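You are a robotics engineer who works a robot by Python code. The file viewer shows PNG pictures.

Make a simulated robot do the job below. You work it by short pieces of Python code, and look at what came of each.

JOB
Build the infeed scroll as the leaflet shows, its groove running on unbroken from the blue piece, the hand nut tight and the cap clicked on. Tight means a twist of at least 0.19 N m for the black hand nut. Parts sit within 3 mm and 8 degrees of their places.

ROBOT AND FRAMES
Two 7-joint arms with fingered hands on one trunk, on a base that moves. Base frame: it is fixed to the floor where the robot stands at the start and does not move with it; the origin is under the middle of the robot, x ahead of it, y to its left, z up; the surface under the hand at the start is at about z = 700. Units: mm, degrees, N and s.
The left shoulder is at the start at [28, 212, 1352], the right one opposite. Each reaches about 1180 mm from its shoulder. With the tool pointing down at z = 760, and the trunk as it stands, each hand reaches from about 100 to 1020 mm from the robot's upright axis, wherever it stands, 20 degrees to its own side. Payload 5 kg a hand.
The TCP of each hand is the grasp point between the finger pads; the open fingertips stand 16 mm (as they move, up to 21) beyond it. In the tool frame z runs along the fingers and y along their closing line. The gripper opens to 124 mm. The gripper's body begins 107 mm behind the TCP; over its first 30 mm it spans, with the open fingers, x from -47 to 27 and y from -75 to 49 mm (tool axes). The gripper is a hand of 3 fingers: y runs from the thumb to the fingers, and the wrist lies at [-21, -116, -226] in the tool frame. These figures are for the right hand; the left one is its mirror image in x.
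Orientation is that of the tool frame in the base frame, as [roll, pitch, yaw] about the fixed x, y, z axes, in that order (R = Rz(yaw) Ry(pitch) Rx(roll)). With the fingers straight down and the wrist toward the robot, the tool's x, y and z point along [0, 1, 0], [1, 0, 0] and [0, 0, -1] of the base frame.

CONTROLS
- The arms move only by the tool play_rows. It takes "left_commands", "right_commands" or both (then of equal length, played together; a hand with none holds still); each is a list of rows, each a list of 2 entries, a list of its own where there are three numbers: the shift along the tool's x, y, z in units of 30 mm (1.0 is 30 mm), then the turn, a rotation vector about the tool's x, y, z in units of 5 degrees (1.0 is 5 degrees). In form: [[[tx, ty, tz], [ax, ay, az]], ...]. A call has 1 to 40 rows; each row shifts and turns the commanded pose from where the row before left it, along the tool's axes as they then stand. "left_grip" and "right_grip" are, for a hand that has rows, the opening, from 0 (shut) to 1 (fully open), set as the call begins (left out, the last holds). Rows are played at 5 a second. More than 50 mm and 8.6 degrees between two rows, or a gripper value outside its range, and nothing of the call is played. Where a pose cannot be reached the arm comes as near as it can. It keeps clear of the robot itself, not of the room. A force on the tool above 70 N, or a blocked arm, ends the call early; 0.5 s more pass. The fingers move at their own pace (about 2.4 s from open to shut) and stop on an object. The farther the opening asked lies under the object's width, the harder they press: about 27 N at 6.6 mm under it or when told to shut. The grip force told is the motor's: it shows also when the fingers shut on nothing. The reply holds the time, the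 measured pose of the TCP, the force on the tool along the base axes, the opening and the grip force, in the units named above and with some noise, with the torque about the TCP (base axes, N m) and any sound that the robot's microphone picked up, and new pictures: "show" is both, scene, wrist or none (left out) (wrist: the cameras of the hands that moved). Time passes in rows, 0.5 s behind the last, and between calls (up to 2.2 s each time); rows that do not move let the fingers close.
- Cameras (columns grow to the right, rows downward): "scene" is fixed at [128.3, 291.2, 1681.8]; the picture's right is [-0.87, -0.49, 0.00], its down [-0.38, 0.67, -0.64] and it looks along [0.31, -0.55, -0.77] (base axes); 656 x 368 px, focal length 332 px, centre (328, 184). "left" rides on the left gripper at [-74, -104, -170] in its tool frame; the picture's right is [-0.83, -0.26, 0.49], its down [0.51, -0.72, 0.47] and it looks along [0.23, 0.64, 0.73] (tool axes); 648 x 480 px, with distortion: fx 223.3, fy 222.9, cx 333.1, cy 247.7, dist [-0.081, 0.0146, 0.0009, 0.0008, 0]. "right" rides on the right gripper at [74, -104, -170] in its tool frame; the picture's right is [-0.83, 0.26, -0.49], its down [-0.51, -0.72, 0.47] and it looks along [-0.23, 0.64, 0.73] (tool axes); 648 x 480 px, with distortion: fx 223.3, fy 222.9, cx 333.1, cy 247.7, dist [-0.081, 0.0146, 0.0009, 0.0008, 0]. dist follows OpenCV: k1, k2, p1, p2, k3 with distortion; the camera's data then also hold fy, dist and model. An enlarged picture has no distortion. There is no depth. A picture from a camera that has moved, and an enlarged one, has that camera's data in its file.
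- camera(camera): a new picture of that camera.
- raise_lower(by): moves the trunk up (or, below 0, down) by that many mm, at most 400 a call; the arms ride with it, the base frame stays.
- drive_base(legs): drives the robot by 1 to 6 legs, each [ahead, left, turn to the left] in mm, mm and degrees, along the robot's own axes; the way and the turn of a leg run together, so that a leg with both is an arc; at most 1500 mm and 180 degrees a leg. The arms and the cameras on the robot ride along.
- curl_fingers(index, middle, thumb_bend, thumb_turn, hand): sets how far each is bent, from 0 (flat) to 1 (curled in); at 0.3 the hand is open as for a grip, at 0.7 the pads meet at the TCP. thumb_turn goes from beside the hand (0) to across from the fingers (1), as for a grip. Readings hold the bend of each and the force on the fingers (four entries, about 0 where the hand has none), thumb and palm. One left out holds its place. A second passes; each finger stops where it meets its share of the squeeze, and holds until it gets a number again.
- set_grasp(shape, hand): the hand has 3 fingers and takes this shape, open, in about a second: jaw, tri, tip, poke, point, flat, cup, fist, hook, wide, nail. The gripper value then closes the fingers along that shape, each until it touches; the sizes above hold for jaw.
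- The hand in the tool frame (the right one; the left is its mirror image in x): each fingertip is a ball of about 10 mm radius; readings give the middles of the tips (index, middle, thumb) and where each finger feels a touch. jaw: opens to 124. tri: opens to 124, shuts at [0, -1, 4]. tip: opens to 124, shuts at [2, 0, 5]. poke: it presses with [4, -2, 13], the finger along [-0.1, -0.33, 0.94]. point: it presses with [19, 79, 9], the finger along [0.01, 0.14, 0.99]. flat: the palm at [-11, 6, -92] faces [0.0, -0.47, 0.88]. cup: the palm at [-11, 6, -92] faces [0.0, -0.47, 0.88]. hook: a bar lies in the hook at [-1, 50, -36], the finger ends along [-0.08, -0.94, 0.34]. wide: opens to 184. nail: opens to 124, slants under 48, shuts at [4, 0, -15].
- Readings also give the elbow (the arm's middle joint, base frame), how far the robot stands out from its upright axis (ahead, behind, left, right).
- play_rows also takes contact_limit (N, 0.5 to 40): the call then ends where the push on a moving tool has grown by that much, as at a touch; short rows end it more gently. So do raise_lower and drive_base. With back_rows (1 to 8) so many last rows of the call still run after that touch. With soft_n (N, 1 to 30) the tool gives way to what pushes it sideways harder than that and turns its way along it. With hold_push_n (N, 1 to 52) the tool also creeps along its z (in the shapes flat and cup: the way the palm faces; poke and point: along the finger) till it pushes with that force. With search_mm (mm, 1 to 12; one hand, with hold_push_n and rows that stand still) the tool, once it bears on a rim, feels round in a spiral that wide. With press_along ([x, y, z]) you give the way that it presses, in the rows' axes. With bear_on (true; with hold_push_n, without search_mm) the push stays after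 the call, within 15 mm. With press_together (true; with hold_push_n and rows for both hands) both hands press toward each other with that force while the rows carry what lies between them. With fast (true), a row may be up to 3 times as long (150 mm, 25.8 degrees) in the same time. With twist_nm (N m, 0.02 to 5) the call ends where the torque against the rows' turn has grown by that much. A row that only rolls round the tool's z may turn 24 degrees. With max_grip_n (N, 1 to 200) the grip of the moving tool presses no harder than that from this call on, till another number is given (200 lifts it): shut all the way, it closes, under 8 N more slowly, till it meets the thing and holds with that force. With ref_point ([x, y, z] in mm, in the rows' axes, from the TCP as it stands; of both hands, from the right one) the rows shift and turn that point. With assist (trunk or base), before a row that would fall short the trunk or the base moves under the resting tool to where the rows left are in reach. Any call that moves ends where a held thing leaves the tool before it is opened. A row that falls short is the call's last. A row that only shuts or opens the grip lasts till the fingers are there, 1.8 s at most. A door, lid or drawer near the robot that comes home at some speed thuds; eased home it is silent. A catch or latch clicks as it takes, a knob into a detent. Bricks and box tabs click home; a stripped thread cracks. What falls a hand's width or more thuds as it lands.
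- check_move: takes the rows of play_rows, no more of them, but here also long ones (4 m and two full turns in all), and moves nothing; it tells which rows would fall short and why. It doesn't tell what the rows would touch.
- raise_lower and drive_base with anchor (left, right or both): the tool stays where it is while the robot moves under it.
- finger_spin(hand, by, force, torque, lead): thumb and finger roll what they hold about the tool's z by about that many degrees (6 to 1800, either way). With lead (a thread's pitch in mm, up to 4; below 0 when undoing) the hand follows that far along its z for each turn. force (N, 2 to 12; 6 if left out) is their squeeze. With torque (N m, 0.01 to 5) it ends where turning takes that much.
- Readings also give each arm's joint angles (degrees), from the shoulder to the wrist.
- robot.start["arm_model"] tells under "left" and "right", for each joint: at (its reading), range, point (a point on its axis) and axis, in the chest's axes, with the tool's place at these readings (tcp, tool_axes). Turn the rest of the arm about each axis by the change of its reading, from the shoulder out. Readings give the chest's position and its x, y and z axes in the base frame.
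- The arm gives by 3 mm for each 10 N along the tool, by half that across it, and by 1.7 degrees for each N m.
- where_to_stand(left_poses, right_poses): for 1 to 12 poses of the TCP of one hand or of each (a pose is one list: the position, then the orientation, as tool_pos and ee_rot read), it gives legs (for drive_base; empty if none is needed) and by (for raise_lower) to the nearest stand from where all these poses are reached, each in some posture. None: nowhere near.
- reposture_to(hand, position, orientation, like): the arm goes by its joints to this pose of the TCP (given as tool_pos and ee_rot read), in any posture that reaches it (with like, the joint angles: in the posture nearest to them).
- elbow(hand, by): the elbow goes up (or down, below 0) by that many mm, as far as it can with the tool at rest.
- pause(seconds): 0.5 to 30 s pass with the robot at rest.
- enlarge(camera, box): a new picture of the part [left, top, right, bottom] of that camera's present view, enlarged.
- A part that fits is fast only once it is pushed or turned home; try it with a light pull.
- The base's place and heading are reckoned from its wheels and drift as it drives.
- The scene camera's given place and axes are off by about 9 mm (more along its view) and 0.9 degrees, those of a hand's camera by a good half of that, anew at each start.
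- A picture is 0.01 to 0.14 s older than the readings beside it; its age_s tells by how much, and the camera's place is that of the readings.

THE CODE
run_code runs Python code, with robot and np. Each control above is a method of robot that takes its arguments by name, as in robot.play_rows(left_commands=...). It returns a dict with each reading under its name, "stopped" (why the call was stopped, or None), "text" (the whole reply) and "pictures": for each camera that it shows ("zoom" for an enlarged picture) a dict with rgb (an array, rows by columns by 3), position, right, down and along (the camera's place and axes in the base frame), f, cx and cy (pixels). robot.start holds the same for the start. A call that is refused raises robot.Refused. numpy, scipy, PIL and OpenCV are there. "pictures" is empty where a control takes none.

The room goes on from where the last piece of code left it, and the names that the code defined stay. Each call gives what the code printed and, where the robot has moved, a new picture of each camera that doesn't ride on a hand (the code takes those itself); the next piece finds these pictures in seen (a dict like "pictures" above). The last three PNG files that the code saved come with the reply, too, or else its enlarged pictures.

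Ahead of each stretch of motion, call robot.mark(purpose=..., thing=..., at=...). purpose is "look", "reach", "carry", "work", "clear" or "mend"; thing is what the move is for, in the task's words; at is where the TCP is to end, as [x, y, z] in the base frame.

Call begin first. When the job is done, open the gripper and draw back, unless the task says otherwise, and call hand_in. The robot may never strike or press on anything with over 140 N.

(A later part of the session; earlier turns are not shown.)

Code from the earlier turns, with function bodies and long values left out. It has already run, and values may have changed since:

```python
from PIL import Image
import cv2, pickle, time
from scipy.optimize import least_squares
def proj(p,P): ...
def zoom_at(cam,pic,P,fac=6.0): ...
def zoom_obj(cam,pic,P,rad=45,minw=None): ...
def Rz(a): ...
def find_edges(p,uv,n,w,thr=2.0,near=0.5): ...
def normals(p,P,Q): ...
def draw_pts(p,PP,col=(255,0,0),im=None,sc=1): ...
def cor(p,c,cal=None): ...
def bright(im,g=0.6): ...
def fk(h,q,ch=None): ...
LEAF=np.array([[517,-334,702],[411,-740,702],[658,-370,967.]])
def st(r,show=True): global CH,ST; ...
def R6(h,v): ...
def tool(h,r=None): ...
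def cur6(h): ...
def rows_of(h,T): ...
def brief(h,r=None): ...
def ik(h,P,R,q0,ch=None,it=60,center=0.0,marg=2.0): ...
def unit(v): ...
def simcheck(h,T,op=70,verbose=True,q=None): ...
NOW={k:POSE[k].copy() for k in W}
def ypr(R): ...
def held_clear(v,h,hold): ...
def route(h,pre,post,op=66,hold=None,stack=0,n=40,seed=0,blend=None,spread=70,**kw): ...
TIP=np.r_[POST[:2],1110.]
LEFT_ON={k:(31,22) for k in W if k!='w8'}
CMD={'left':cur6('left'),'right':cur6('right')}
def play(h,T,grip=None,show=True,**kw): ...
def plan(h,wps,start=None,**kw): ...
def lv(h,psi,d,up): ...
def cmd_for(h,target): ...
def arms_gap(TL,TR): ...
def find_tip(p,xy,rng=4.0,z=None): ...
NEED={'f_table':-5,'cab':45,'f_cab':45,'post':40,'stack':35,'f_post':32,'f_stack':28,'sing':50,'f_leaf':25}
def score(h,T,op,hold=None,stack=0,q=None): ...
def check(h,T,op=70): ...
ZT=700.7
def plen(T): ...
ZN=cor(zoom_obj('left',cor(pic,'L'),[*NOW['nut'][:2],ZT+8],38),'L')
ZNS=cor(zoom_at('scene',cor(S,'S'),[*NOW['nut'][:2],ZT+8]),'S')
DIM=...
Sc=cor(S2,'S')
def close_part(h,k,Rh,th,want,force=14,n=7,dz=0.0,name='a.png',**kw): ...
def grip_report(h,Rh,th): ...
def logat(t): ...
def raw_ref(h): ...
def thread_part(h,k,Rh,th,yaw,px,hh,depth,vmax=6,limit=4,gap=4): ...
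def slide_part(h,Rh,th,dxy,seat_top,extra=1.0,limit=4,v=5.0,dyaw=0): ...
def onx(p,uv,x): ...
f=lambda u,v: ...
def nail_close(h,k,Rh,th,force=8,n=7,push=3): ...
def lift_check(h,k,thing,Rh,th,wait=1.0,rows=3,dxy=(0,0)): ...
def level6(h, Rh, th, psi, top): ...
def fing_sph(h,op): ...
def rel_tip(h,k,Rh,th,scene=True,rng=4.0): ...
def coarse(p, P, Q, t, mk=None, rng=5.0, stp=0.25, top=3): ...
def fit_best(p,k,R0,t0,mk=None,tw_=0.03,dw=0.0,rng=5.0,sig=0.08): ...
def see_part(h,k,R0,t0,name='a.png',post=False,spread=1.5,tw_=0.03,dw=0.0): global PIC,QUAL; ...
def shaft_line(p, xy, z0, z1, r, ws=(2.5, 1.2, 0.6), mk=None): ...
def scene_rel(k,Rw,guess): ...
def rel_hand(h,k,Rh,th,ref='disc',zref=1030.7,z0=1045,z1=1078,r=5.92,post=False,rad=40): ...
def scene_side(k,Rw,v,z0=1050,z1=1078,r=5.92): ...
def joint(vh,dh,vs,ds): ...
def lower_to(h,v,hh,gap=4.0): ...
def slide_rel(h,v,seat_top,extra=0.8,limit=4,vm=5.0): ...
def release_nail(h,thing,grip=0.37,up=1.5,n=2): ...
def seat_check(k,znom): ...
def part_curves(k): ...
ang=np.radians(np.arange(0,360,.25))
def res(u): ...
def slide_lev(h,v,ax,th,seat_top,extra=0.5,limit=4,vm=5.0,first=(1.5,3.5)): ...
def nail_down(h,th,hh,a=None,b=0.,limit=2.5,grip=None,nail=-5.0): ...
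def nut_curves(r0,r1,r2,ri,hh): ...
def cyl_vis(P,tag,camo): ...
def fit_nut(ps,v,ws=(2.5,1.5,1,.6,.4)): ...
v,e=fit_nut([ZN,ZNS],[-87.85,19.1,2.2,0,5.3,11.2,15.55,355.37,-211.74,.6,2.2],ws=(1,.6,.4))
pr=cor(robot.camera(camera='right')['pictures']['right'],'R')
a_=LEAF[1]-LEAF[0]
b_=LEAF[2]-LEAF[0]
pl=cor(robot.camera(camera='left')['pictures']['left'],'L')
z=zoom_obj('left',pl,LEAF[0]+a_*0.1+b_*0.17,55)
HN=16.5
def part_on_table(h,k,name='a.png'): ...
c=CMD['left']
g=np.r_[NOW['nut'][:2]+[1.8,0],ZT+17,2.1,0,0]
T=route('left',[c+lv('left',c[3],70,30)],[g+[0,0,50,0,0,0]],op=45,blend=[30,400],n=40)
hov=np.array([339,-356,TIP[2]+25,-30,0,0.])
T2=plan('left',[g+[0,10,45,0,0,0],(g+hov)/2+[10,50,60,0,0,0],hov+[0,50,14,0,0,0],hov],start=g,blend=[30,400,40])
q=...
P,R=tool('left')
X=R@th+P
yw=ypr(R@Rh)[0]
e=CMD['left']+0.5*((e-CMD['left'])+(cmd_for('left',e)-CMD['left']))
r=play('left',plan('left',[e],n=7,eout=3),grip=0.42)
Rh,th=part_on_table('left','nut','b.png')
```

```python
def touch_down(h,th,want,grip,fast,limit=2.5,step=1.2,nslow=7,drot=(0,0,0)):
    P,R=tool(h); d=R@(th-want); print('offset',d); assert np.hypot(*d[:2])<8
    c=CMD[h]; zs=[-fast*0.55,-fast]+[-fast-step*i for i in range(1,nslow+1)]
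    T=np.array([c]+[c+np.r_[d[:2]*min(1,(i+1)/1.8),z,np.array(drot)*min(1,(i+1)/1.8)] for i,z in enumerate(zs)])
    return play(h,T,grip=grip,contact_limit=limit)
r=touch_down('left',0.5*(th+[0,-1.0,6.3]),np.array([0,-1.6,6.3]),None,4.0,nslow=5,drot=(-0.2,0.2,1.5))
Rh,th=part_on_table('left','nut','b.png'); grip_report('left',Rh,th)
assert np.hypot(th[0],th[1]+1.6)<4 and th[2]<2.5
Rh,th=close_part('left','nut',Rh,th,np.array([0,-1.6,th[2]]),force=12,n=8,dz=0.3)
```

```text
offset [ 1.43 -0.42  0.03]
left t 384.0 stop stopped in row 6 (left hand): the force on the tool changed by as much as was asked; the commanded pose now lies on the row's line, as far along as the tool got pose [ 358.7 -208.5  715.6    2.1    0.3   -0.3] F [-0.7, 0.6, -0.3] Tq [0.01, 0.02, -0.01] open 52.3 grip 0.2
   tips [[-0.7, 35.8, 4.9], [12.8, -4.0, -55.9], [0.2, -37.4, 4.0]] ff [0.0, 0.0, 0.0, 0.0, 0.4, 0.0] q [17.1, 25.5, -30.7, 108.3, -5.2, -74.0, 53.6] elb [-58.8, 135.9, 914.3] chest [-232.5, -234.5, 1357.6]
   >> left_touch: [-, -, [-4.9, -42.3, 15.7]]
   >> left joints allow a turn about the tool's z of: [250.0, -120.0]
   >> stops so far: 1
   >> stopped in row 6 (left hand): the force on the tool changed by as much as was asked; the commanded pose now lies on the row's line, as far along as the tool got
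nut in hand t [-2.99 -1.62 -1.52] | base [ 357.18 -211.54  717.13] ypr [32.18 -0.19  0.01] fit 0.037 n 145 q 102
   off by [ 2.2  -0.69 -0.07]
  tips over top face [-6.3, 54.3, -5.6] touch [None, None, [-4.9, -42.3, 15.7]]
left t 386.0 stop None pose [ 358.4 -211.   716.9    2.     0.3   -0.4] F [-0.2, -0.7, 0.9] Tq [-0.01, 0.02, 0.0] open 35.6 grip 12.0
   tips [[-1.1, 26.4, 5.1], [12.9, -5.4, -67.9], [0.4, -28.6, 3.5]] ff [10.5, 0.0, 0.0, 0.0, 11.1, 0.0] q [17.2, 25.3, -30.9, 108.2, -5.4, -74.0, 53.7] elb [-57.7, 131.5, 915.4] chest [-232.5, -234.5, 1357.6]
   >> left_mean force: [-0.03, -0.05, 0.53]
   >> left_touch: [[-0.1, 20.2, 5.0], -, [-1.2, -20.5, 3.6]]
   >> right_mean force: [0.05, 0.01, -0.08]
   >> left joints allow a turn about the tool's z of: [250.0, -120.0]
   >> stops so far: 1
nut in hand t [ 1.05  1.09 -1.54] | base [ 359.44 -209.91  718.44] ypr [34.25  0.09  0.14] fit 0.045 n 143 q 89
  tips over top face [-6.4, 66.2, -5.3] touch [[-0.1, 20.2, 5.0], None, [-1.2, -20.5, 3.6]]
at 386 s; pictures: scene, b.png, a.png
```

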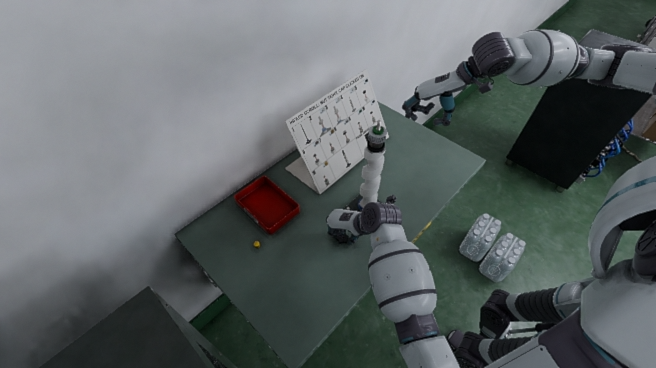

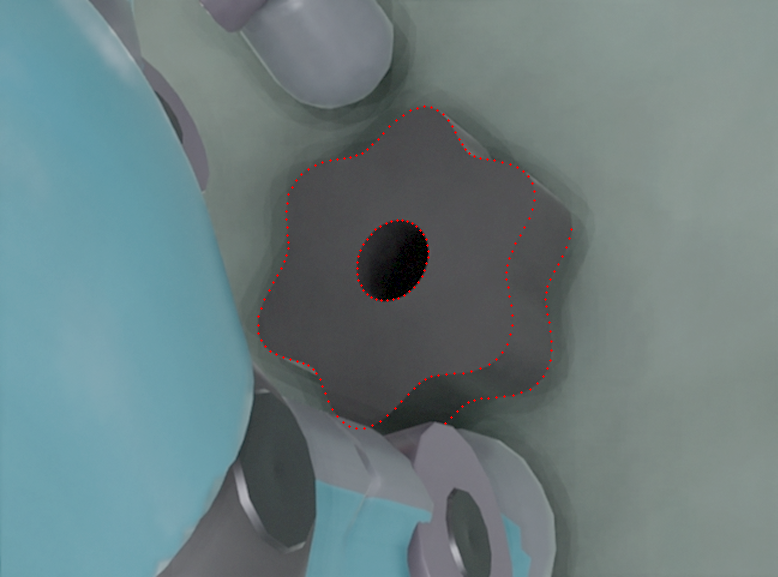

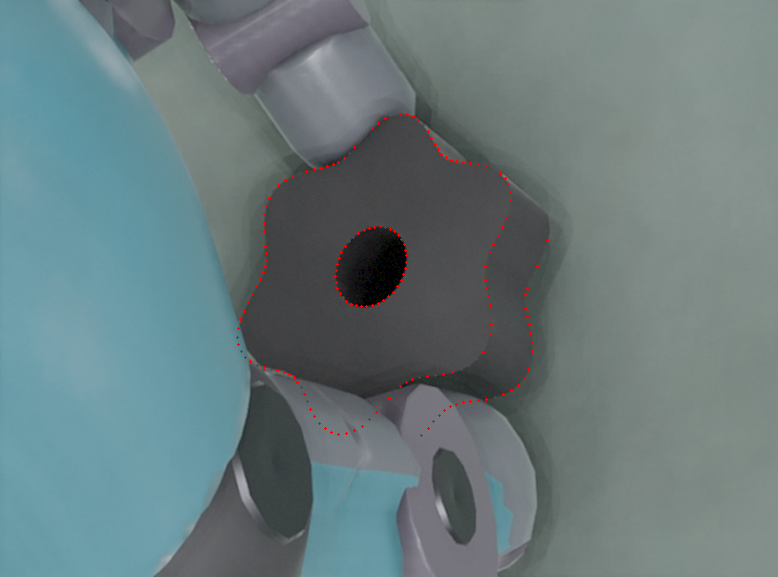

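```python
LEFT_ON.pop('nut',None); IGN=set(); th=np.array([0.3,-0.2,-1.2])
hov=level6('left',Rh,th,-50,[338.5,-355.5,TIP[2]+16+12]); print(hov)
c=CMD['left']; cands=[]
for mx,my,mz in ((360,-200,930),(370,-210,960),(350,-220,950),(375,-190,930),(360,-230,1000)):
    for fr in (0.3,0.6):
        m=c+(hov-c)*fr; m[:3]=mx,my,mz
        T=plan('left',[m,hov+[4,52,14,0,0,0],hov],blend=[400,40]); cands.append((score('left',T,36,(th,22,16))+plen(T)/60,len(cands),T))
cands.sort(key=lambda x:x[:2]); T=cands[0][2]; check('left',T,36); hc=min(held_clear(v,'left',(th,22,16))['held'] for v in T[:-2]); print('held',hc); assert hc>12
robot.mark(purpose='carry',thing='black hand nut',at=[float(hov[0]),float(hov[1]),1124.])
r=play('left',T); assert not r['stopped']
Rh,th,vh,dh=rel_hand('left','nut',Rh,th,ref='green',zref=1084.7,z0=1,z1=0,rad=30)
pr=cor(robot.camera(camera='right')['pictures']['right'],'R'); pq=cor(zoom_obj('right',pr,[338,-355,1112],34),'R'); P,R=tool('left')
q,Rq,tq,e,n=fit_best(pq,'nut',R@Rh,R@th+P,None,0.003,0.02,rng=6); print(q,tq,'axis right',np.degrees(Rq[:2,2]),'left',np.degrees((R@Rh)[:2,2]))
xr,s_=find_tip(pq,[340,-354],3); vr=tq-np.r_[xr,TIP[2]]; print('tip by right',xr,'across',vr[:2]@[.56,-.83],'left across',vh[:2]@[.56,-.83],'z',vr[2])
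Pp,Q,tag=part_curves('nut'); vis=cyl_vis(Pp,tag,Rq.T@(pq['position']-tq)); a_=np.radians(np.arange(0,360,15.))
Image.fromarray(bright(draw_pts(pq,np.vstack([Pp[vis]@Rq.T+tq,np.c_[xr[0]+3.96*np.cos(a_),xr[1]+3.96*np.sin(a_),0*a_+TIP[2]]]),sc=1.6),.5)).save('c.png')
```

```text
[ 338.4  -355.86 1138.1   -50.      0.36   -0.55]
rows 14 ikerr 0 q [  55.   21.  -30.  124.   43. -105.   19.] elb [ 192.   37. 1038.] {'post': (69, 0), 'stack': (48, 0), 'f_post': (19, 13), 'f_table': (0, 0), 'f_stack': (29, 10), 'f_plate': (61, 0), 'lim6': (47, 12)}
  mid-way {'f_post': 32, 'f_stack': 29, 'lim6': 49}
every row is in reach
held 18.547980242662334
left t 389.4 stop None pose [ 340.3 -357.3 1137.3  -49.6    0.4   -0.4] F [0.0, -0.5, 0.3] Tq [-0.01, -0.01, -0.01] open 35.6 grip 11.9
   tips [[-1.1, 26.4, 5.1], [13.3, -3.1, -70.9], [-0.2, -29.2, 2.7]] ff [9.8, 0.1, 0.1, 0.1, 10.3, 0.1] q [58.5, 25.4, -34.7, 124.1, 46.5, -100.8, 23.5] elb [205.6, 69.6, 1064.2] chest [-232.6, -234.7, 1357.8]
   >> left_touch: [[1.4, 20.1, 5.3], -, [-2.3, -21.5, 3.9]]
   >> left joints allow a turn about the tool's z of: [210.0, -120.0]
   >> stops so far: 1
nut in hand t [-1.11  1.67 -1.32] | base [ 340.54 -359.28 1138.64] ypr [-15.84   0.32   0.04] fit 0.043 n 159 q 105
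green [ 338.37 -357.91 1084.88] q 62 shaft [ 338.37 -357.91] 0 | part - tip [ 2.17 -1.37 27.17]
170.21534483615238 [ 338.63 -357.49 1139.25] axis right [ 0.37 -0.16] left [ 0.29 -0.13]
tip by right [ 340.76 -353.88] across 1.8068199634595923 left across 2.349823354456354 z 27.94837853681156
at 389 s; pictures: scene, a.png, b.png, c.png
```

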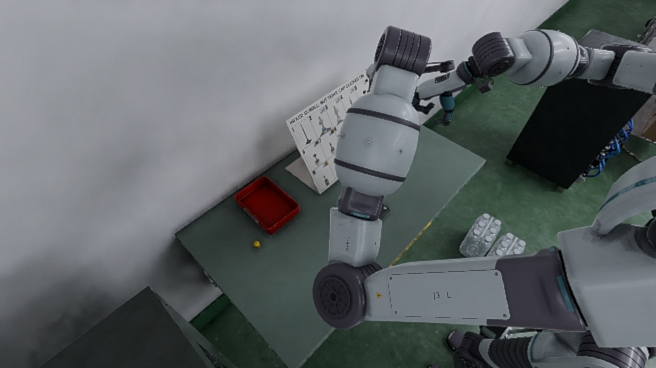

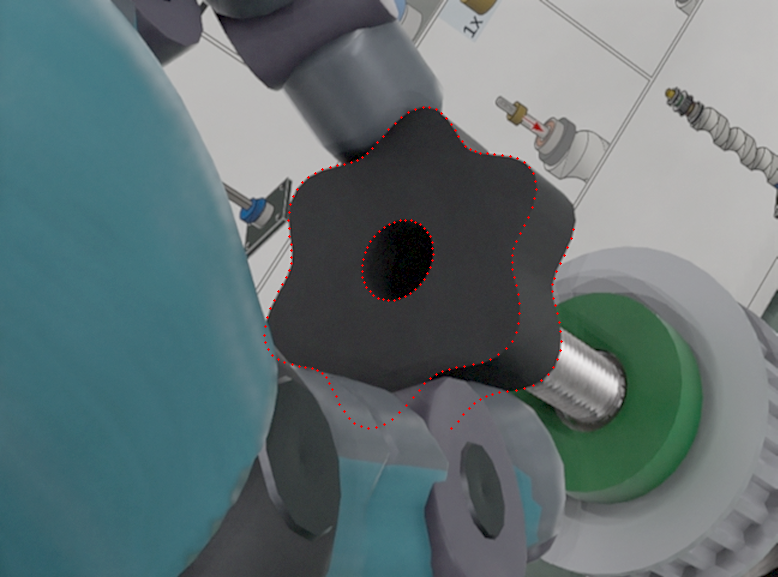

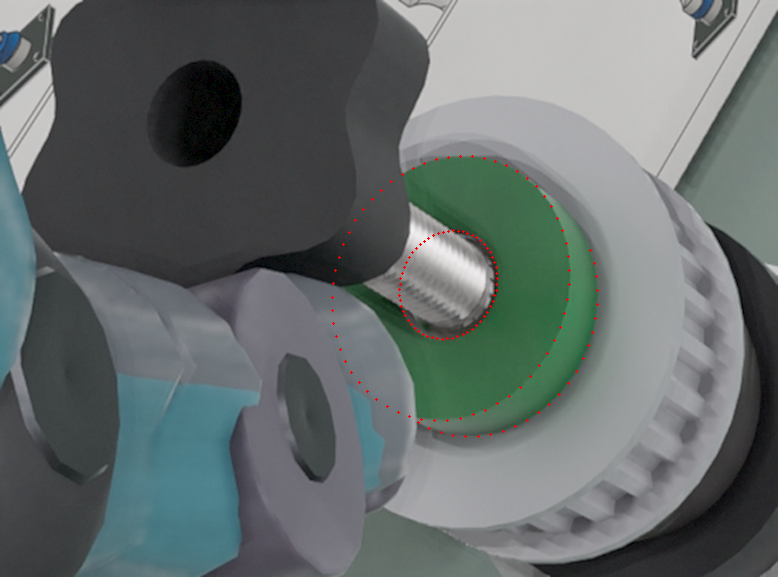

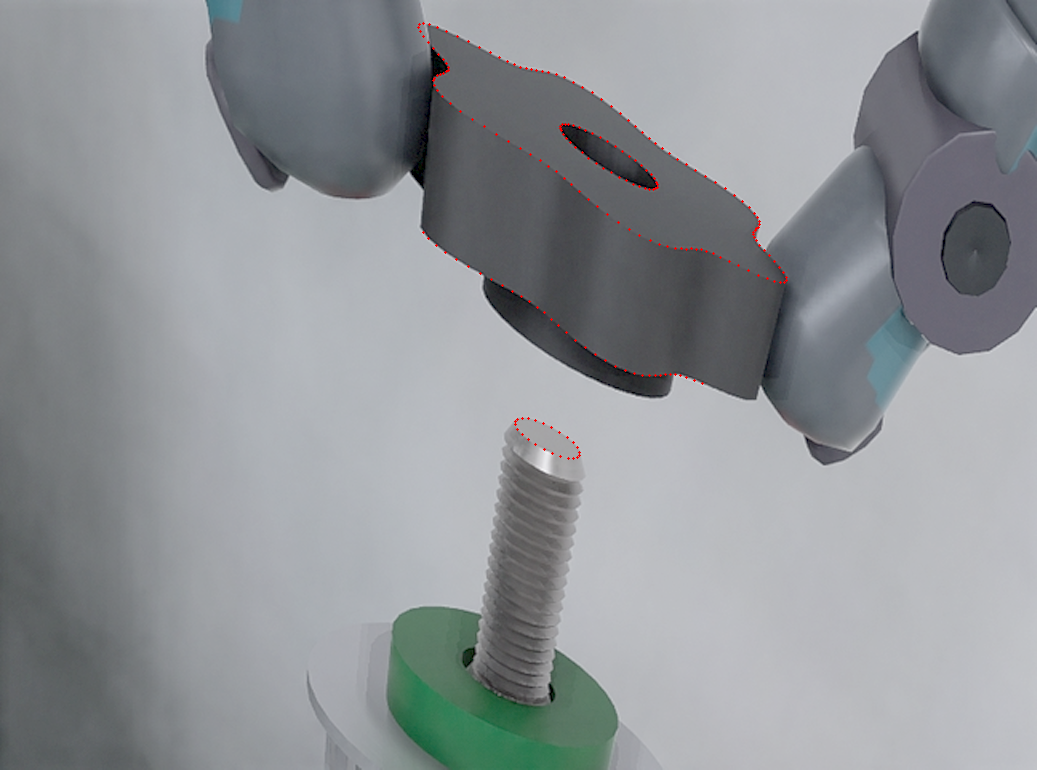

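```python
v=np.array([1.85,-1.05,27.7]); c=CMD['left']; zs=[0,2.5,6,9,11,12.5,14,15.5,17,18.5,20,22,24,26,28,30,32,34,36,37.5]
T=np.array([c+np.r_[-v[:2]*min(1,i/1.6),-z,0,0,0] for i,z in enumerate(zs)])
r=play('left',T,contact_limit=3); print('went',c[2]-cur6('left')[2])
def nut_side(guess_z,yaw,name='c.png',rad=34):
    pr=cor(robot.camera(camera='right')['pictures']['right'],'R'); pq=cor(zoom_obj('right',pr,[338,-355,min(1112,guess_z-10)],rad),'R'); best=None
    for dy in ([0] if yaw is not None else range(0,60,6)):
        o=fit_best(pq,'nut',Rz((yaw or 0)+dy),np.array([337.6,-355.7,guess_z]),None,0.02,0.3,rng=4)
        if best is None or o[0]>best[0]: best=o
    q,Rq,tq,e,n=best; qg,Rg,tg,_,_=fit_best(pq,'green',np.eye(3),np.array([337.6,-355.7,1084.7]),None,0.1,0.3,rng=4)
    d=unit(tq-pq['position']); tq2=tq+d*((tg[:2]-tq[:2])@d[:2])/(d[:2]@d[:2])
    print('nut top over washer %.2f'%(tq2[2]-tg[2]),'across %.2f'%((tq-tg)[:2]@[.56,-.83]),'yaw %.1f'%(ypr(Rq)[0]%60),'tilt',np.degrees(Rq[:2,2]).round(1),'q %.0f %.0f'%(q,qg))
    Pp,Q,tag=part_curves('nut'); vis=cyl_vis(Pp,tag,Rq.T@(pq['position']-tq)); Pg,_,tg_=part_curves('green')
    if name: Image.fromarray(bright(draw_pts(pq,np.vstack([Pp[vis]@Rq.T+tq,(Pg[cyl_vis(Pg,tg_,pq['position']-tg)]@Rg.T+tg)[::2]]),sc=1.4),.5)).save(name)
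    return tq2[2]-tg[2],ypr(Rq)[0]
P,R=tool('left'); hz,yw=nut_side((R@th+P)[2],-15.8)
```

```text
left t 392.6 stop stopped in row 13 (left hand): the force on the tool changed by as much as was asked; the commanded pose now lies on the row's line, as far along as the tool got pose [ 337.2 -356.9 1115.7  -49.6    0.4   -0.4] F [-0.9, 0.6, 0.1] Tq [0.0, 0.0, 0.0] open 34.4 grip 11.7
   tips [[-1.7, 24.7, 5.3], [13.3, -3.1, -70.9], [-1.4, -29.0, 4.3]] ff [9.2, 0.1, 0.0, 0.1, 10.2, 0.0] q [56.3, 26.0, -35.4, 124.4, 45.0, -98.8, 23.1] elb [194.1, 75.4, 1054.5] chest [-232.8, -234.5, 1357.8]
   >> left_touch: [[1.2, 18.5, 5.2], -, [-2.0, -20.9, 4.0]]
   >> left joints allow a turn about the tool's z of: [210.0, -120.0]
   >> stops so far: 1
   >> stopped in row 13 (left hand): the force on the tool changed by as much as was asked; the commanded pose now lies on the row's line, as far along as the tool got
went 22.202936246027775
nut top over washer 32.63 across 0.80 yaw 49.2 tilt [1.2 0.2] q 147 77
at 393 s; pictures: scene, c.png
```

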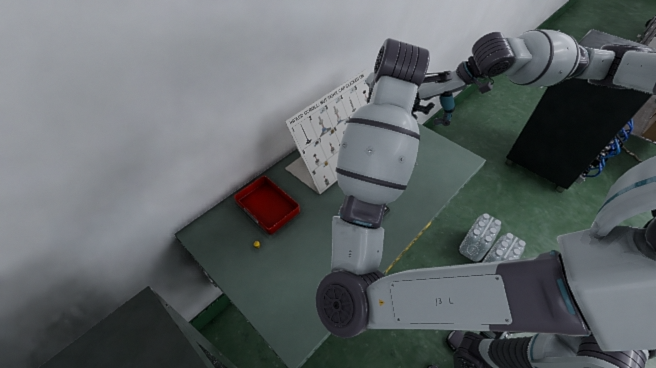

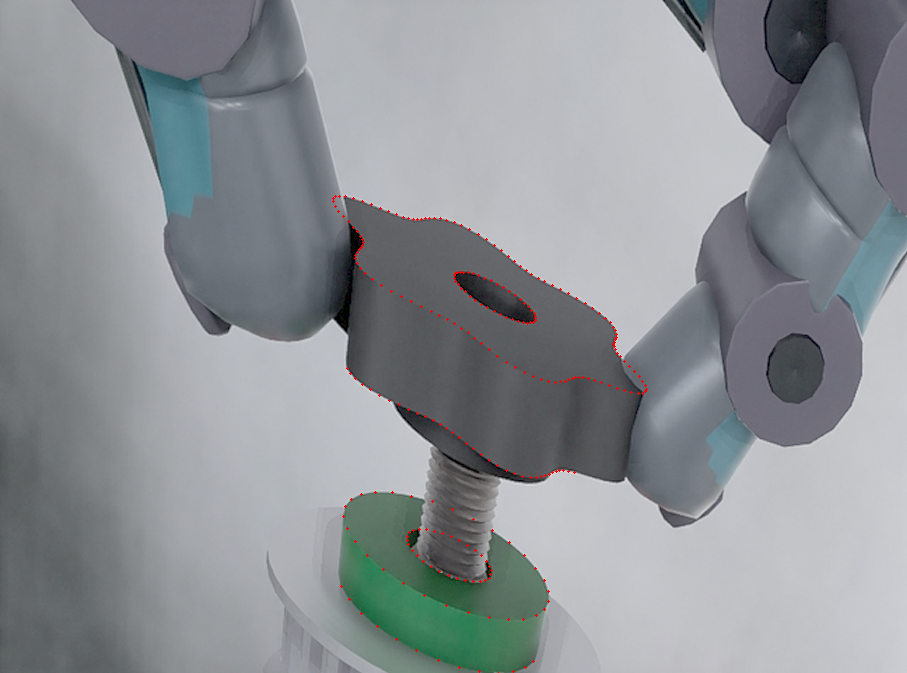

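```python
robot.mark(purpose='work',thing='black hand nut',at=[338.,-356.,1099.])
r=st(robot.finger_spin(hand='left',by=120,force=6,torque=0.25,lead=1.5)); brief('left'); CMD['left']=cur6('left')
hz,yw=nut_side(1084.7+32,None)
```

```text
left t 401.4 stop None pose [ 337.4 -357.3 1115.9  -49.6    0.4   -0.4] F [-0.4, 0.3, 0.9] Tq [0.01, -0.04, 0.01] open 45.2 grip 0.0
   tips [[-2.3, 29.4, 4.0], [12.8, -4.5, -62.0], [0.5, -32.9, 3.4]] ff [0.0, 0.1, 0.1, 0.1, 0.0, 0.1] q [56.4, 26.0, -35.4, 124.3, 45.0, -98.8, 23.1] elb [196.0, 77.4, 1055.2] chest [-232.7, -234.5, 1357.8]
   >> stops so far: 1
   >> fingers rolled: 122.0
   >> strokes: 4
nut top over washer 27.80 across -4.36 yaw 51.3 tilt [ 0.1 -0.1] q 31 73
at 401 s; pictures: scene, c.png
```

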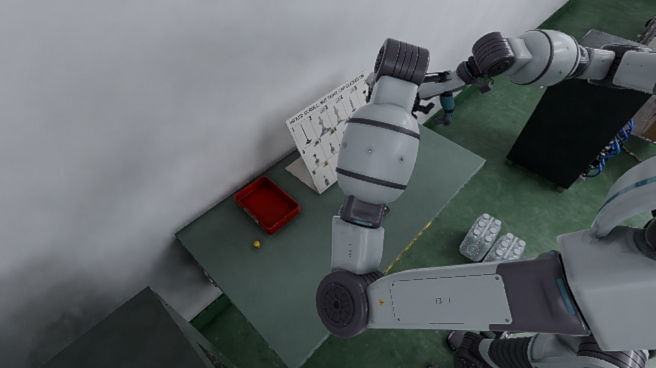

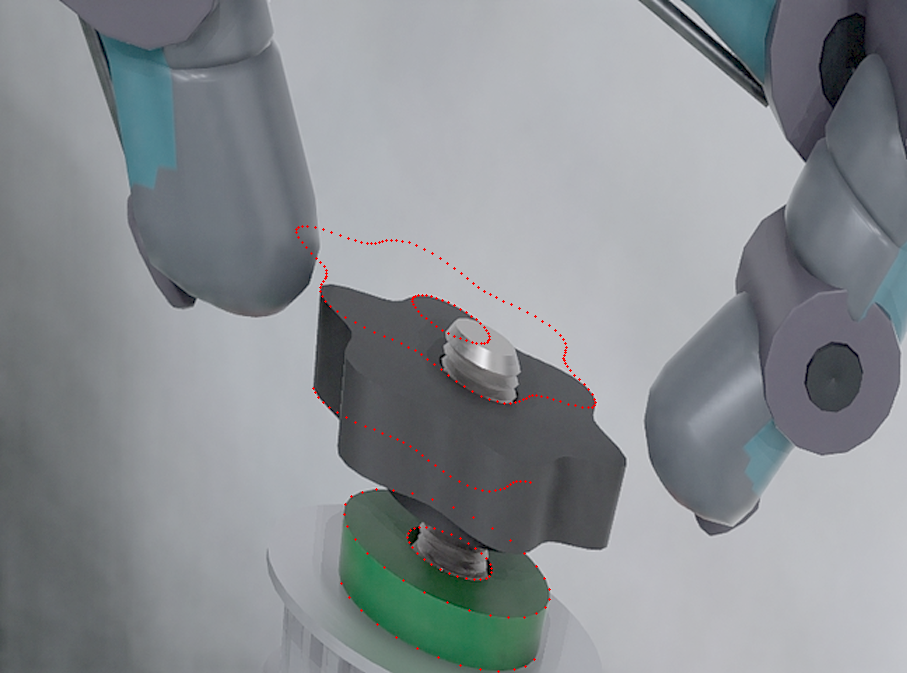

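```python
hz,yw=nut_side(1084.7+23.5,None)
P,R=tool('left'); Rh,th=see_part('left','nut',R.T@Rz(yw),np.array([0,-1,7.5]),'a.png')
```

```text
nut top over washer 22.92 across 0.30 yaw 50.9 tilt [-0.   0.1] q 125 74
nut in hand t [0.95 0.38 8.18] | base [ 338.36 -357.06 1107.72] ypr [-9.13  0.08 -0.14] fit 0.039 n 139 q 89
at 401 s; pictures: c.png, a.png
```

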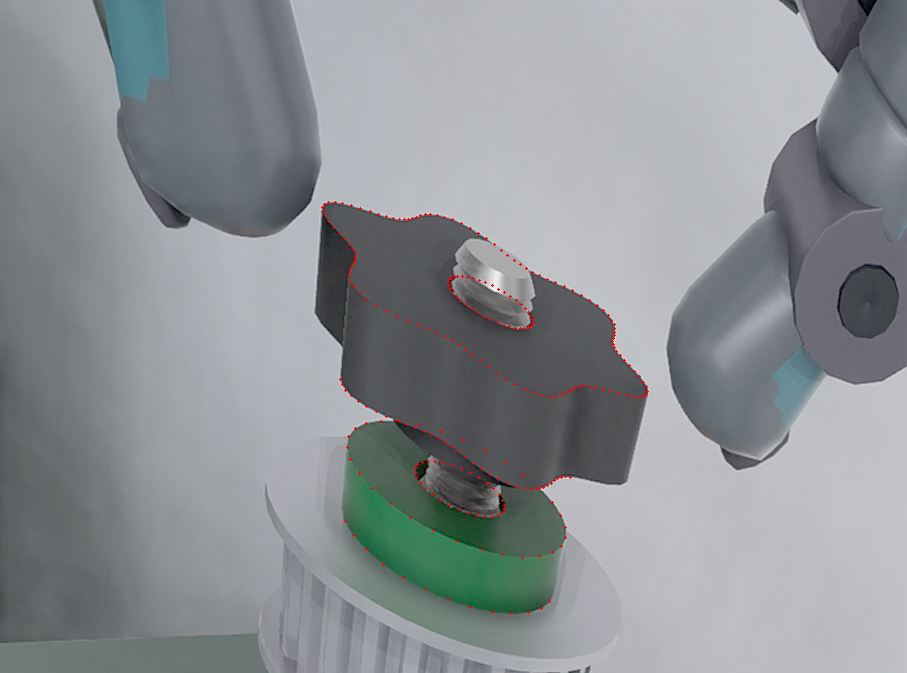

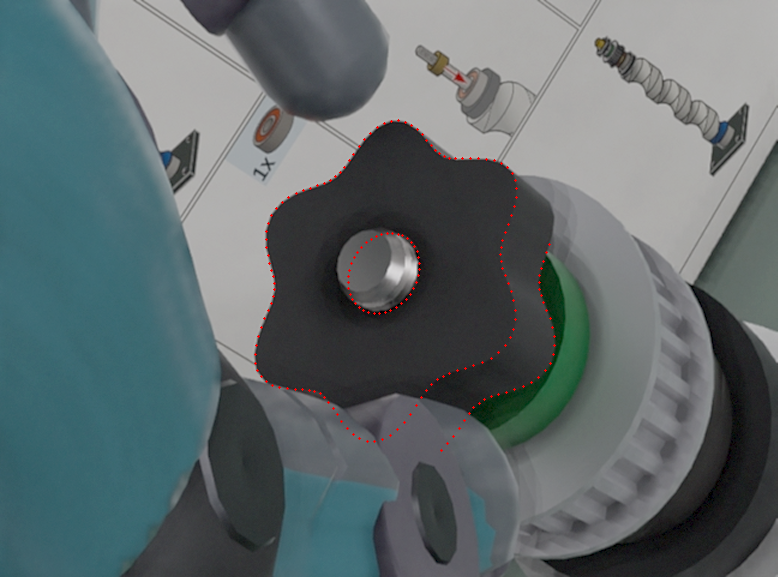

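```python
def about(h,c,axis,dpsi,dz=0.):
    v=c.copy(); v[:2]=axis+(Rz(dpsi)@np.r_[c[:2]-axis,0])[:2]; v[2]+=dz; v[3]+=dpsi; return v
def stroke(h,c,axis,dpsi,dz,wmax=20,ein=1.5,eout=1.5):
    N=1
    while True:
        t=np.arange(N)+.5; vel=np.minimum(1,np.minimum(t/ein,(N-t)/eout))
        if vel.sum()*wmax>=abs(dpsi): break
        N+=1
    f=np.r_[0,np.cumsum(vel)/vel.sum()]; return np.array([about(h,c,axis,dpsi*x,dz*x) for x in f])
c=CMD['left'].copy(); c[4:]=0; AX=c[:2]+(R6('left',c)@[0,-1,0])[:2]; q=None
for d in (45,-180,180,-180,180):
    T=stroke('left',c,AX,d,-9.7 if d==45 else 0); print(d,end=' '); q,_,_=simcheck('left',T,50,q=q); c=T[-1]
    if d==45: T0=T
    if d==-180: T1=T
print(min(arms_gap(np.vstack([T0,T1]),np.array([CMD['right']]))))
rows=rows_of('left',np.vstack([T0,T1[1:]])); print(robot.check_move(left_commands=rows)['text'][:400]); print(np.round(rows[6],2))
```

```text
45 rows 4 ikerr 0 q [  73.   30.  -60.  126.   34. -113.   78.] elb [ 258.   77. 1151.] {'f_post': (14, 0), 'f_stack': (7, 4), 'lim6': (10, 3)}
-180 rows 11 ikerr 0 q [  87.   24.  -69.   89.  112. -113.  -98.] elb [ 300.   19. 1237.] {'f_post': (13, 5), 'f_stack': (6, 3), 'lim6': (10, 0)}
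180 rows 11 ikerr 0 q [  84.   34.  -73.  126.   42. -106.   87.] elb [ 280.  101. 1228.] {'f_post': (13, 2), 'f_stack': (6, 0), 'lim6': (10, 0)}
-180 rows 11 ikerr 0 q [  91.   25.  -76.   89.  116. -109. -100.] elb [ 306.   28. 1270.] {'f_post': (13, 5), 'f_stack': (6, 3), 'lim6': (32, 11)}
180 rows 11 ikerr 0 q [  93.   35.  -82.  126.   47. -100.   93.] elb [ 290.  110. 1288.] {'f_post': (13, 2), 'f_stack': (6, 0), 'lim6': (32, 0)}
78
every row is in reach
left fingertips at the last pose, as now bent (base frame): [[307.0, -352.0, 1102.0], [340.0, -369.0, 1168.0], [370.0, -361.0, 1103.0]]
[[-0.01 -0.    0.  ]
 [ 0.    0.    3.72]]
at 401 s; pictures: scene
```

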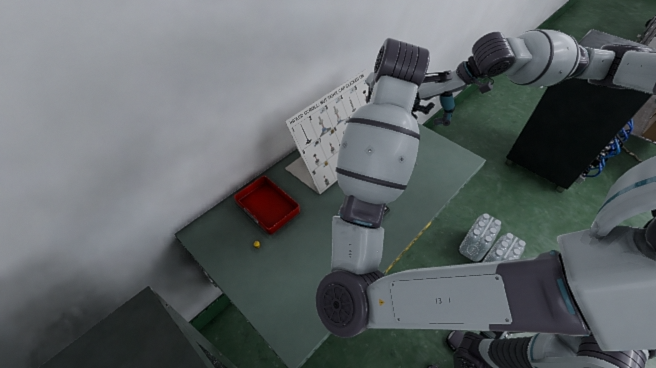

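```python
c=CMD['left'].copy(); P,R=tool('left'); d=R@(th*[0.7,0.7,0]); e=c+[d[0],d[1],-9.5,40,-c[4],-c[5]]
r=play('left',plan('left',[e],ein=1,eout=1.5),grip=0.42); assert not r['stopped']
def roll_rows(deg,wmax=12,ein=1.5,eout=1.5):
    N=1
    while True:
        t=np.arange(N)+.5; vel=np.minimum(1,np.minimum(t/ein,(N-t)/eout))
        if vel.sum()*wmax>=abs(deg): break
        N+=1
    return [[[0.,0.,0.],[0.,0.,float(deg*x/vel.sum()/5)]] for x in vel]
Z0=[[0.,0.,0.],[0.,0.,0.]]
def raw(h,rows,**kw):
    m0=cur6(h); r=st(robot.play_rows(**{h+'_commands':rows},**kw)); m=cur6(h); CMD[h]=m; brief(h); return r
r=raw('left',[Z0]+roll_rows(170),left_grip=0.,max_grip_n=9,twist_nm=0.25)
hz,yw=nut_side(1084.7+22.2,None)
```

```text
left t 403.5 stop None pose [ 338.3 -356.8 1106.    -9.8    0.2    0.1] F [0.5, -1.3, -0.5] Tq [0.01, -0.03, -0.01] open 51.2 grip 0.0
   tips [[-0.1, 34.8, 4.1], [13.1, -4.1, -57.4], [-0.1, -37.2, 2.1]] ff [0.0, 0.1, 0.0, 0.0, 0.1, 0.0] q [64.4, 25.8, -50.3, 125.8, 28.6, -114.2, 64.9] elb [231.5, 58.1, 1091.8] chest [-232.7, -234.4, 1357.8]
   >> left joints allow a turn about the tool's z of: [250.0, -80.0]
   >> stops so far: 1
left t 409.0 stop None pose [ 337.8 -358.6 1105.3 -179.6   -0.2   -0.4] F [-5.0, 2.1, -0.6] Tq [0.0, 0.09, 0.01] open 30.1 grip 8.3
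   tips [[-1.3, 23.3, 4.4], [12.0, -2.8, -71.2], [-1.2, -27.0, 2.6]] ff [10.4, 0.1, 0.0, 0.0, 6.4, 0.0] q [89.4, 25.7, -72.7, 88.9, 115.1, -107.8, -95.9] elb [301.7, 32.3, 1255.7] chest [-234.0, -235.1, 1357.3]
   >> left_touch: [[-1.6, 17.8, 4.5], -, [0.5, -18.2, 2.5]]
   >> left joints allow a turn about the tool's z of: [80.0, -250.0]
   >> stops so far: 1
nut top over washer 22.44 across 0.20 yaw 3.0 tilt [0. 0.] q 84 74
at 409 s; pictures: scene, c.png
```

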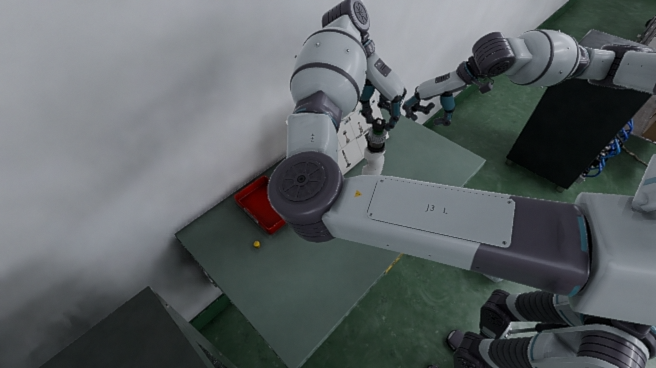

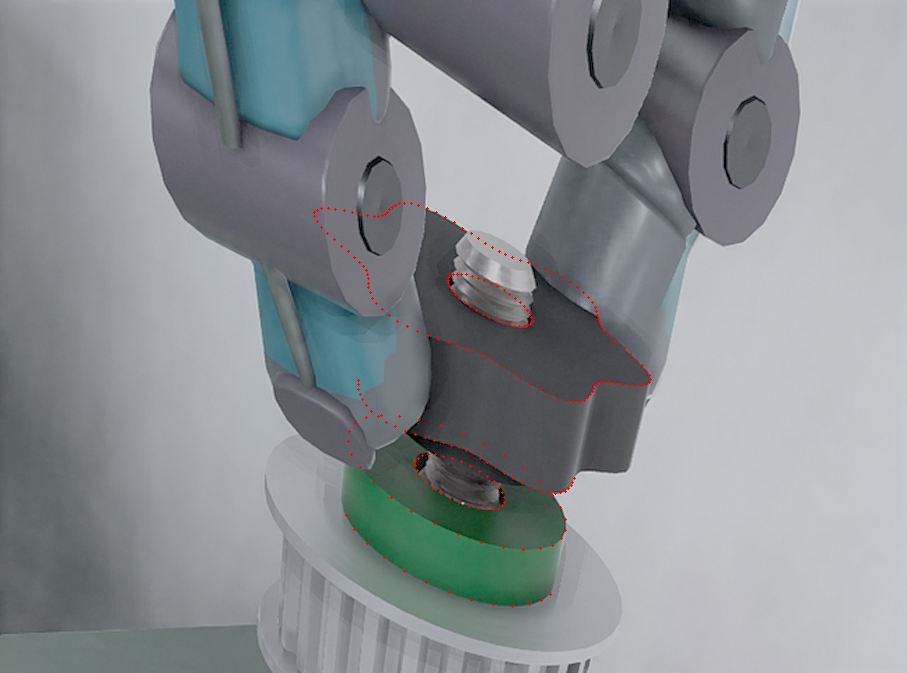

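```python
pts=(np.array([(484,286),(492,308),(520,335),(560,363),(600,383),(640,396),(665,396),(671,385)])+.5)/1.6-.5
def res(u):
    uv=proj(pq,np.c_[u[0]*np.cos(ang),u[0]*np.sin(ang),0*ang-u[1]]@Rq.T+tq); out=[]
    for q_ in pts:
        i=np.linalg.norm(uv-q_,axis=1).argmin(); t_=unit(uv[(i+1)%len(uv)]-uv[i]); out.append(t_[0]*(q_-uv[i])[1]-t_[1]*(q_-uv[i])[0])
    return np.array(out)
s=least_squares(res,[11,16.],diff_step=1e-3); print(s.x,s.fun.round(1))
P,R=tool('left'); Rh,th=see_part('left','nut',R.T@Rz(yw),np.array([0,-1,-1.5]),'a.png',post=True)
```

```text
[10.88 16.05] [-0.7  0.2  0.1  0.4 -0.1 -0.3  0.   0.8]
numpy/_core/fromnumeric.py:3860: RuntimeWarning: Mean of empty slice.
  return _methods._mean(a, axis=axis, dtype=dtype,
numpy/_core/_methods.py:144: RuntimeWarning: invalid value encountered in scalar divide
  ret = ret.dtype.type(ret / rcount)
nut in hand t [ 0.  -1.  -1.5] | base [ 338.81 -358.59 1106.79] ypr [62.99  0.    0.  ] fit nan n 0 q 0
at 409 s; pictures: a.png
```

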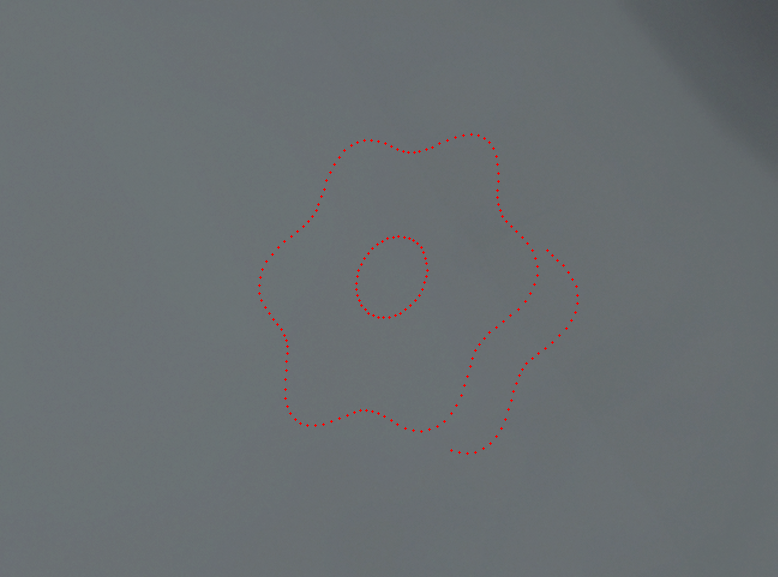

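```python
pic=robot.camera(camera='left')['pictures']['left']; Image.fromarray(bright(pic['rgb'],.7)).save('a.png')
z=zoom_at('scene',Sc,[400,-290,1290],3.5); Image.fromarray(cv2.resize(bright(z['rgb'],.7),None,fx=1.5,fy=1.5,interpolation=cv2.INTER_CUBIC)).save('b.png')
def camgap(q):
    p,Rr,pts,axs=fk('left',q); C=p+Rr@[-77,-103,-170]; a,b=pts[3],pts[5]; t=np.clip((C-a)@(b-a)/((b-a)@(b-a)),0,1); return np.linalg.norm(C-a-t*(b-a)).round(),(np.linalg.norm(b-a)*(1-t)).round()
q=np.array(ST['left_joint angles'],float); c=CMD['left'].copy()
for psi in range(-180,41,20):
    v=c.copy(); v[3]=psi; q,e=ik('left',v[:3],R6('left',v),q,it=30); print(psi,q.round(),camgap(q),round(e,1),arms_gap(np.array([v]),np.array([CMD['right']])) if psi>-30 else '')
```

```text
-180 [  89.   25.  -73.   89.  115. -108.  -96.] (np.float64(45.0), np.float64(104.0)) 0.0 
-160 [ 88.  30. -71.  92. 115. -97. -81.] (np.float64(39.0), np.float64(107.0)) 0.1 
-140 [ 87.  35. -70.  98. 112. -86. -65.] (np.float64(58.0), np.float64(98.0)) 0.2 
-120 [ 86.  39. -70. 104. 105. -74. -46.] (np.float64(85.0), np.float64(75.0)) 0.3 
-100 [ 87.  43. -72. 111.  95. -65. -23.] (np.float64(106.0), np.float64(40.0)) 0.0 
-80 [ 88.  46. -75. 117.  80. -61.   4.] (np.float64(114.0), np.float64(0.0)) 0.0 
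-60 [ 90.  46. -77. 122.  65. -65.  32.] (np.float64(114.0), np.float64(0.0)) 0.0 
-40 [ 90.  43. -78. 126.  53. -76.  56.] (np.float64(114.0), np.float64(0.0)) 0.0 
-20 [ 90.  39. -79. 127.  47. -91.  77.] (np.float64(114.0), np.float64(0.0)) 0.0 [95]
0 [  90.   33.  -79.  125.   45. -106.   95.] (np.float64(114.0), np.float64(0.0)) 0.2 [82]
20 [  99.   29.  -88.  121.   54. -112.  119.] (np.float64(114.0), np.float64(0.0)) 0.0 [107]
40 [ 110.   24. -100.  115.   71. -111.  142.] (np.float64(114.0), np.float64(0.0)) 0.0 [88]
at 409 s; pictures: a.png, b.png
```

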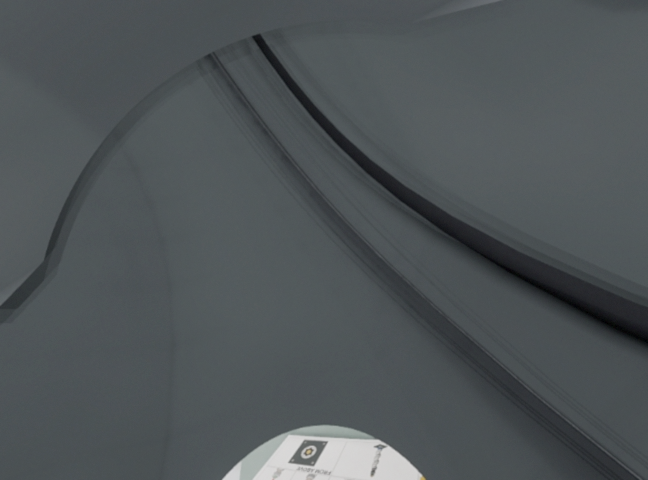

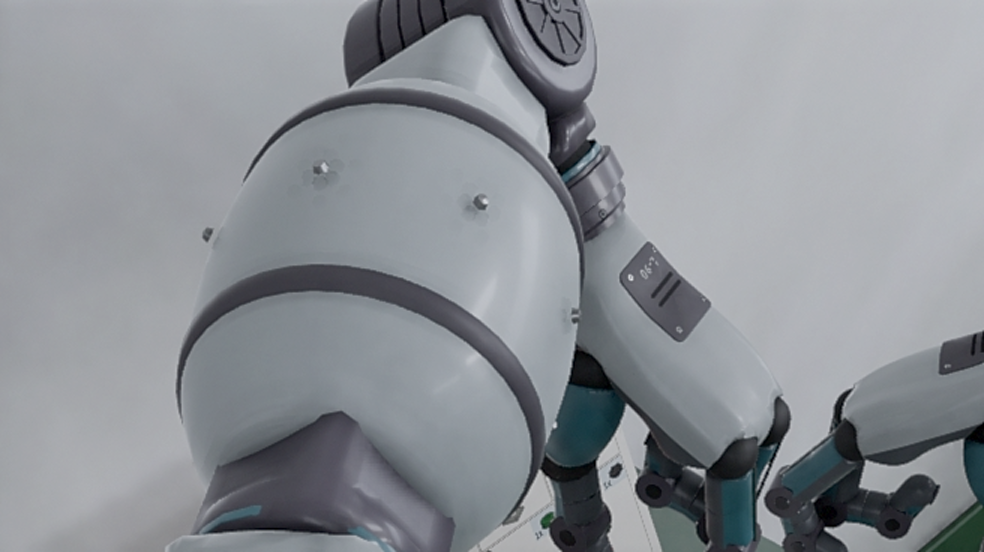

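```python
r=raw('left',[Z0]+roll_rows(-125,18),left_grip=0.63)
P,R=tool('left'); Rh,th=see_part('left','nut',R.T@Rz(3.0),np.array([0,-1,-1.5]),'a.png',post=True)
hz,yw=nut_side(1084.7+22.2,3.0)
```

```text
left t 413.5 stop None pose [ 340.1 -357.8 1108.   -54.9   -0.    -0.1] F [-0.8, 0.5, -1.0] Tq [-0.01, 0.01, 0.0] open 75.0 grip 0.1
   tips [[0.3, 49.5, 4.7], [11.8, -4.7, -57.1], [0.3, -50.2, 3.0]] ff [0.0, 0.1, 0.1, 0.0, 0.0, 0.0] q [89.9, 45.5, -77.3, 123.1, 61.9, -67.6, 38.2] elb [253.3, 187.7, 1277.1] chest [-232.5, -234.6, 1357.8]
   >> left joints allow a turn about the tool's z of: [210.0, -130.0]
   >> stops so far: 1
nut in hand t [-1.13 -1.83  1.75] | base [ 338.13 -356.96 1106.25] ypr [ 2.86 -0.12 -0.24] fit 0.038 n 117 q 78
nut top over washer 22.21 across 0.29 yaw 2.9 tilt [0.1 0.1] q 126 75
at 413 s; pictures: scene, a.png, c.png
```

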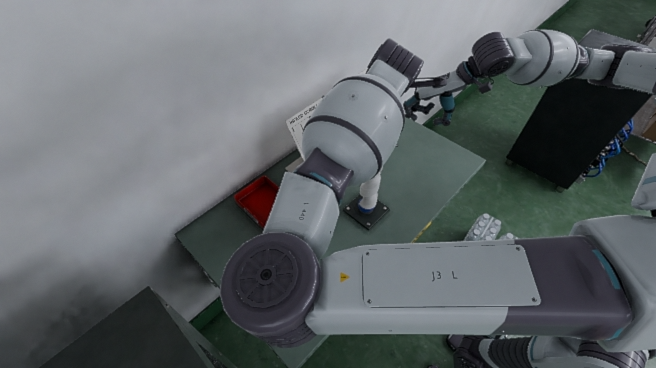

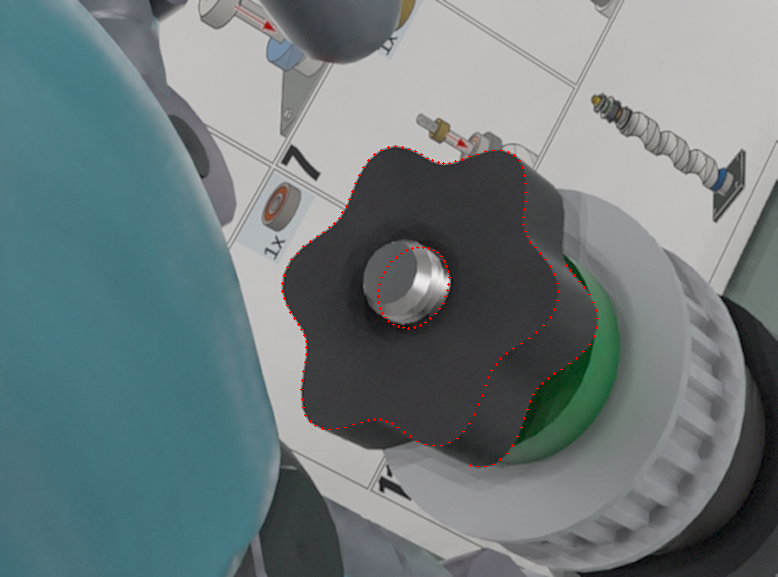

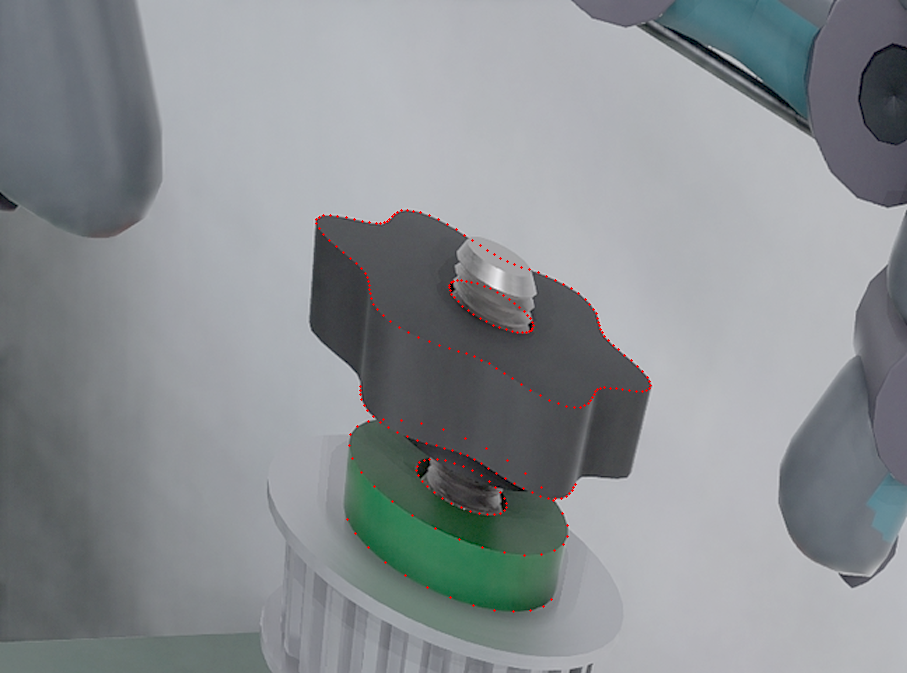

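```python
TS=[th]; IX=[ST['left_fingertips'][0]]; PS=[cur6('left')]
for i in range(2):
    st(robot.pause(seconds=0.5)); Ra,ta=see_part('left','nut',Rh,th,None,post=True); TS.append(ta); IX.append(ST['left_fingertips'][0]); PS.append(cur6('left'))
tn=np.mean(TS,0)-[0,0.6,-0.8]; ix=0.5*(np.mean(IX,0)+[0.4,48.3,4.9]); CMD['left']=np.mean(PS,0); print(tn,ix,CMD['left'])
def crank(h,c,nut_top,ix,phi0,turns,r=28.6,per=16,lead=1.5,depth=4.8,entry=True):
    # the index tip circles the nut clockwise; the hand only shifts
    R=R6(h,c); off=R@ix; T=[c]; n=int(round(turns*per))
    for i in range(0 if entry else 1,n+1):
        ph=np.radians(phi0-360*i/per); X=nut_top+[r*np.cos(ph),r*np.sin(ph),-depth-lead*i/per]; T.append(np.r_[X-off,c[3:]])
    T=np.array(T)
    if entry:
        tip0=c[:3]+off; a=T[1].copy(); mid=c+(a-c)*0.6; ph=np.radians(phi0+12); mid[:2]=nut_top[:2]+(r+7)*np.array([np.cos(ph),np.sin(ph)])-off[:2]; T=np.vstack([c,mid,T[1:]])
    return T
c=CMD['left']; NT=c[:3]+R6('left',c)@tn; print(NT)
T=crank('left',c,NT,ix,-62,2.0); print(len(T)); check('left',T,78); print(min(arms_gap(T,np.array([CMD['right']])))); print((T[:5]-c).round(1))
```

```text
nut in hand t [-1.22 -0.34  0.01] | base [ 338.01 -356.82 1106.49] ypr [ 2.84  0.06 -0.22] fit 0.037 n 115 q 81
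nut in hand t [-1.32 -0.18  0.01] | base [ 338.02 -356.91 1106.49] ypr [ 2.83  0.04 -0.15] fit 0.041 n 125 q 86
[-1.22 -1.38  1.39] [ 0.35 48.9   4.8 ] [ 339.5  -356.83 1107.    -54.9     0.07   -0.1 ]
[ 337.71 -356.41 1105.61]
35
rows 34 ikerr 0 q [ 89.  48. -77. 126.  61. -67.  39.] elb [ 246.  205. 1276.] {'f_post': (0, 26), 'f_stack': (2, 34), 'lim4': (51, 8)}
  mid-way {'f_post': 0, 'f_stack': 3}
every row is in reach
102
[[  0.    0.    0.    0.    0.    0. ]
 [ -7.3  13.   -0.9   0.    0.    0. ]
 [-16.8  15.   -1.5   0.    0.    0. ]
 [-27.5  11.8  -1.6   0.    0.    0. ]
 [-38.6  12.9  -1.7   0.    0.    0. ]]
at 414 s; pictures: scene, 917_zoom.png, 920_zoom.png
```

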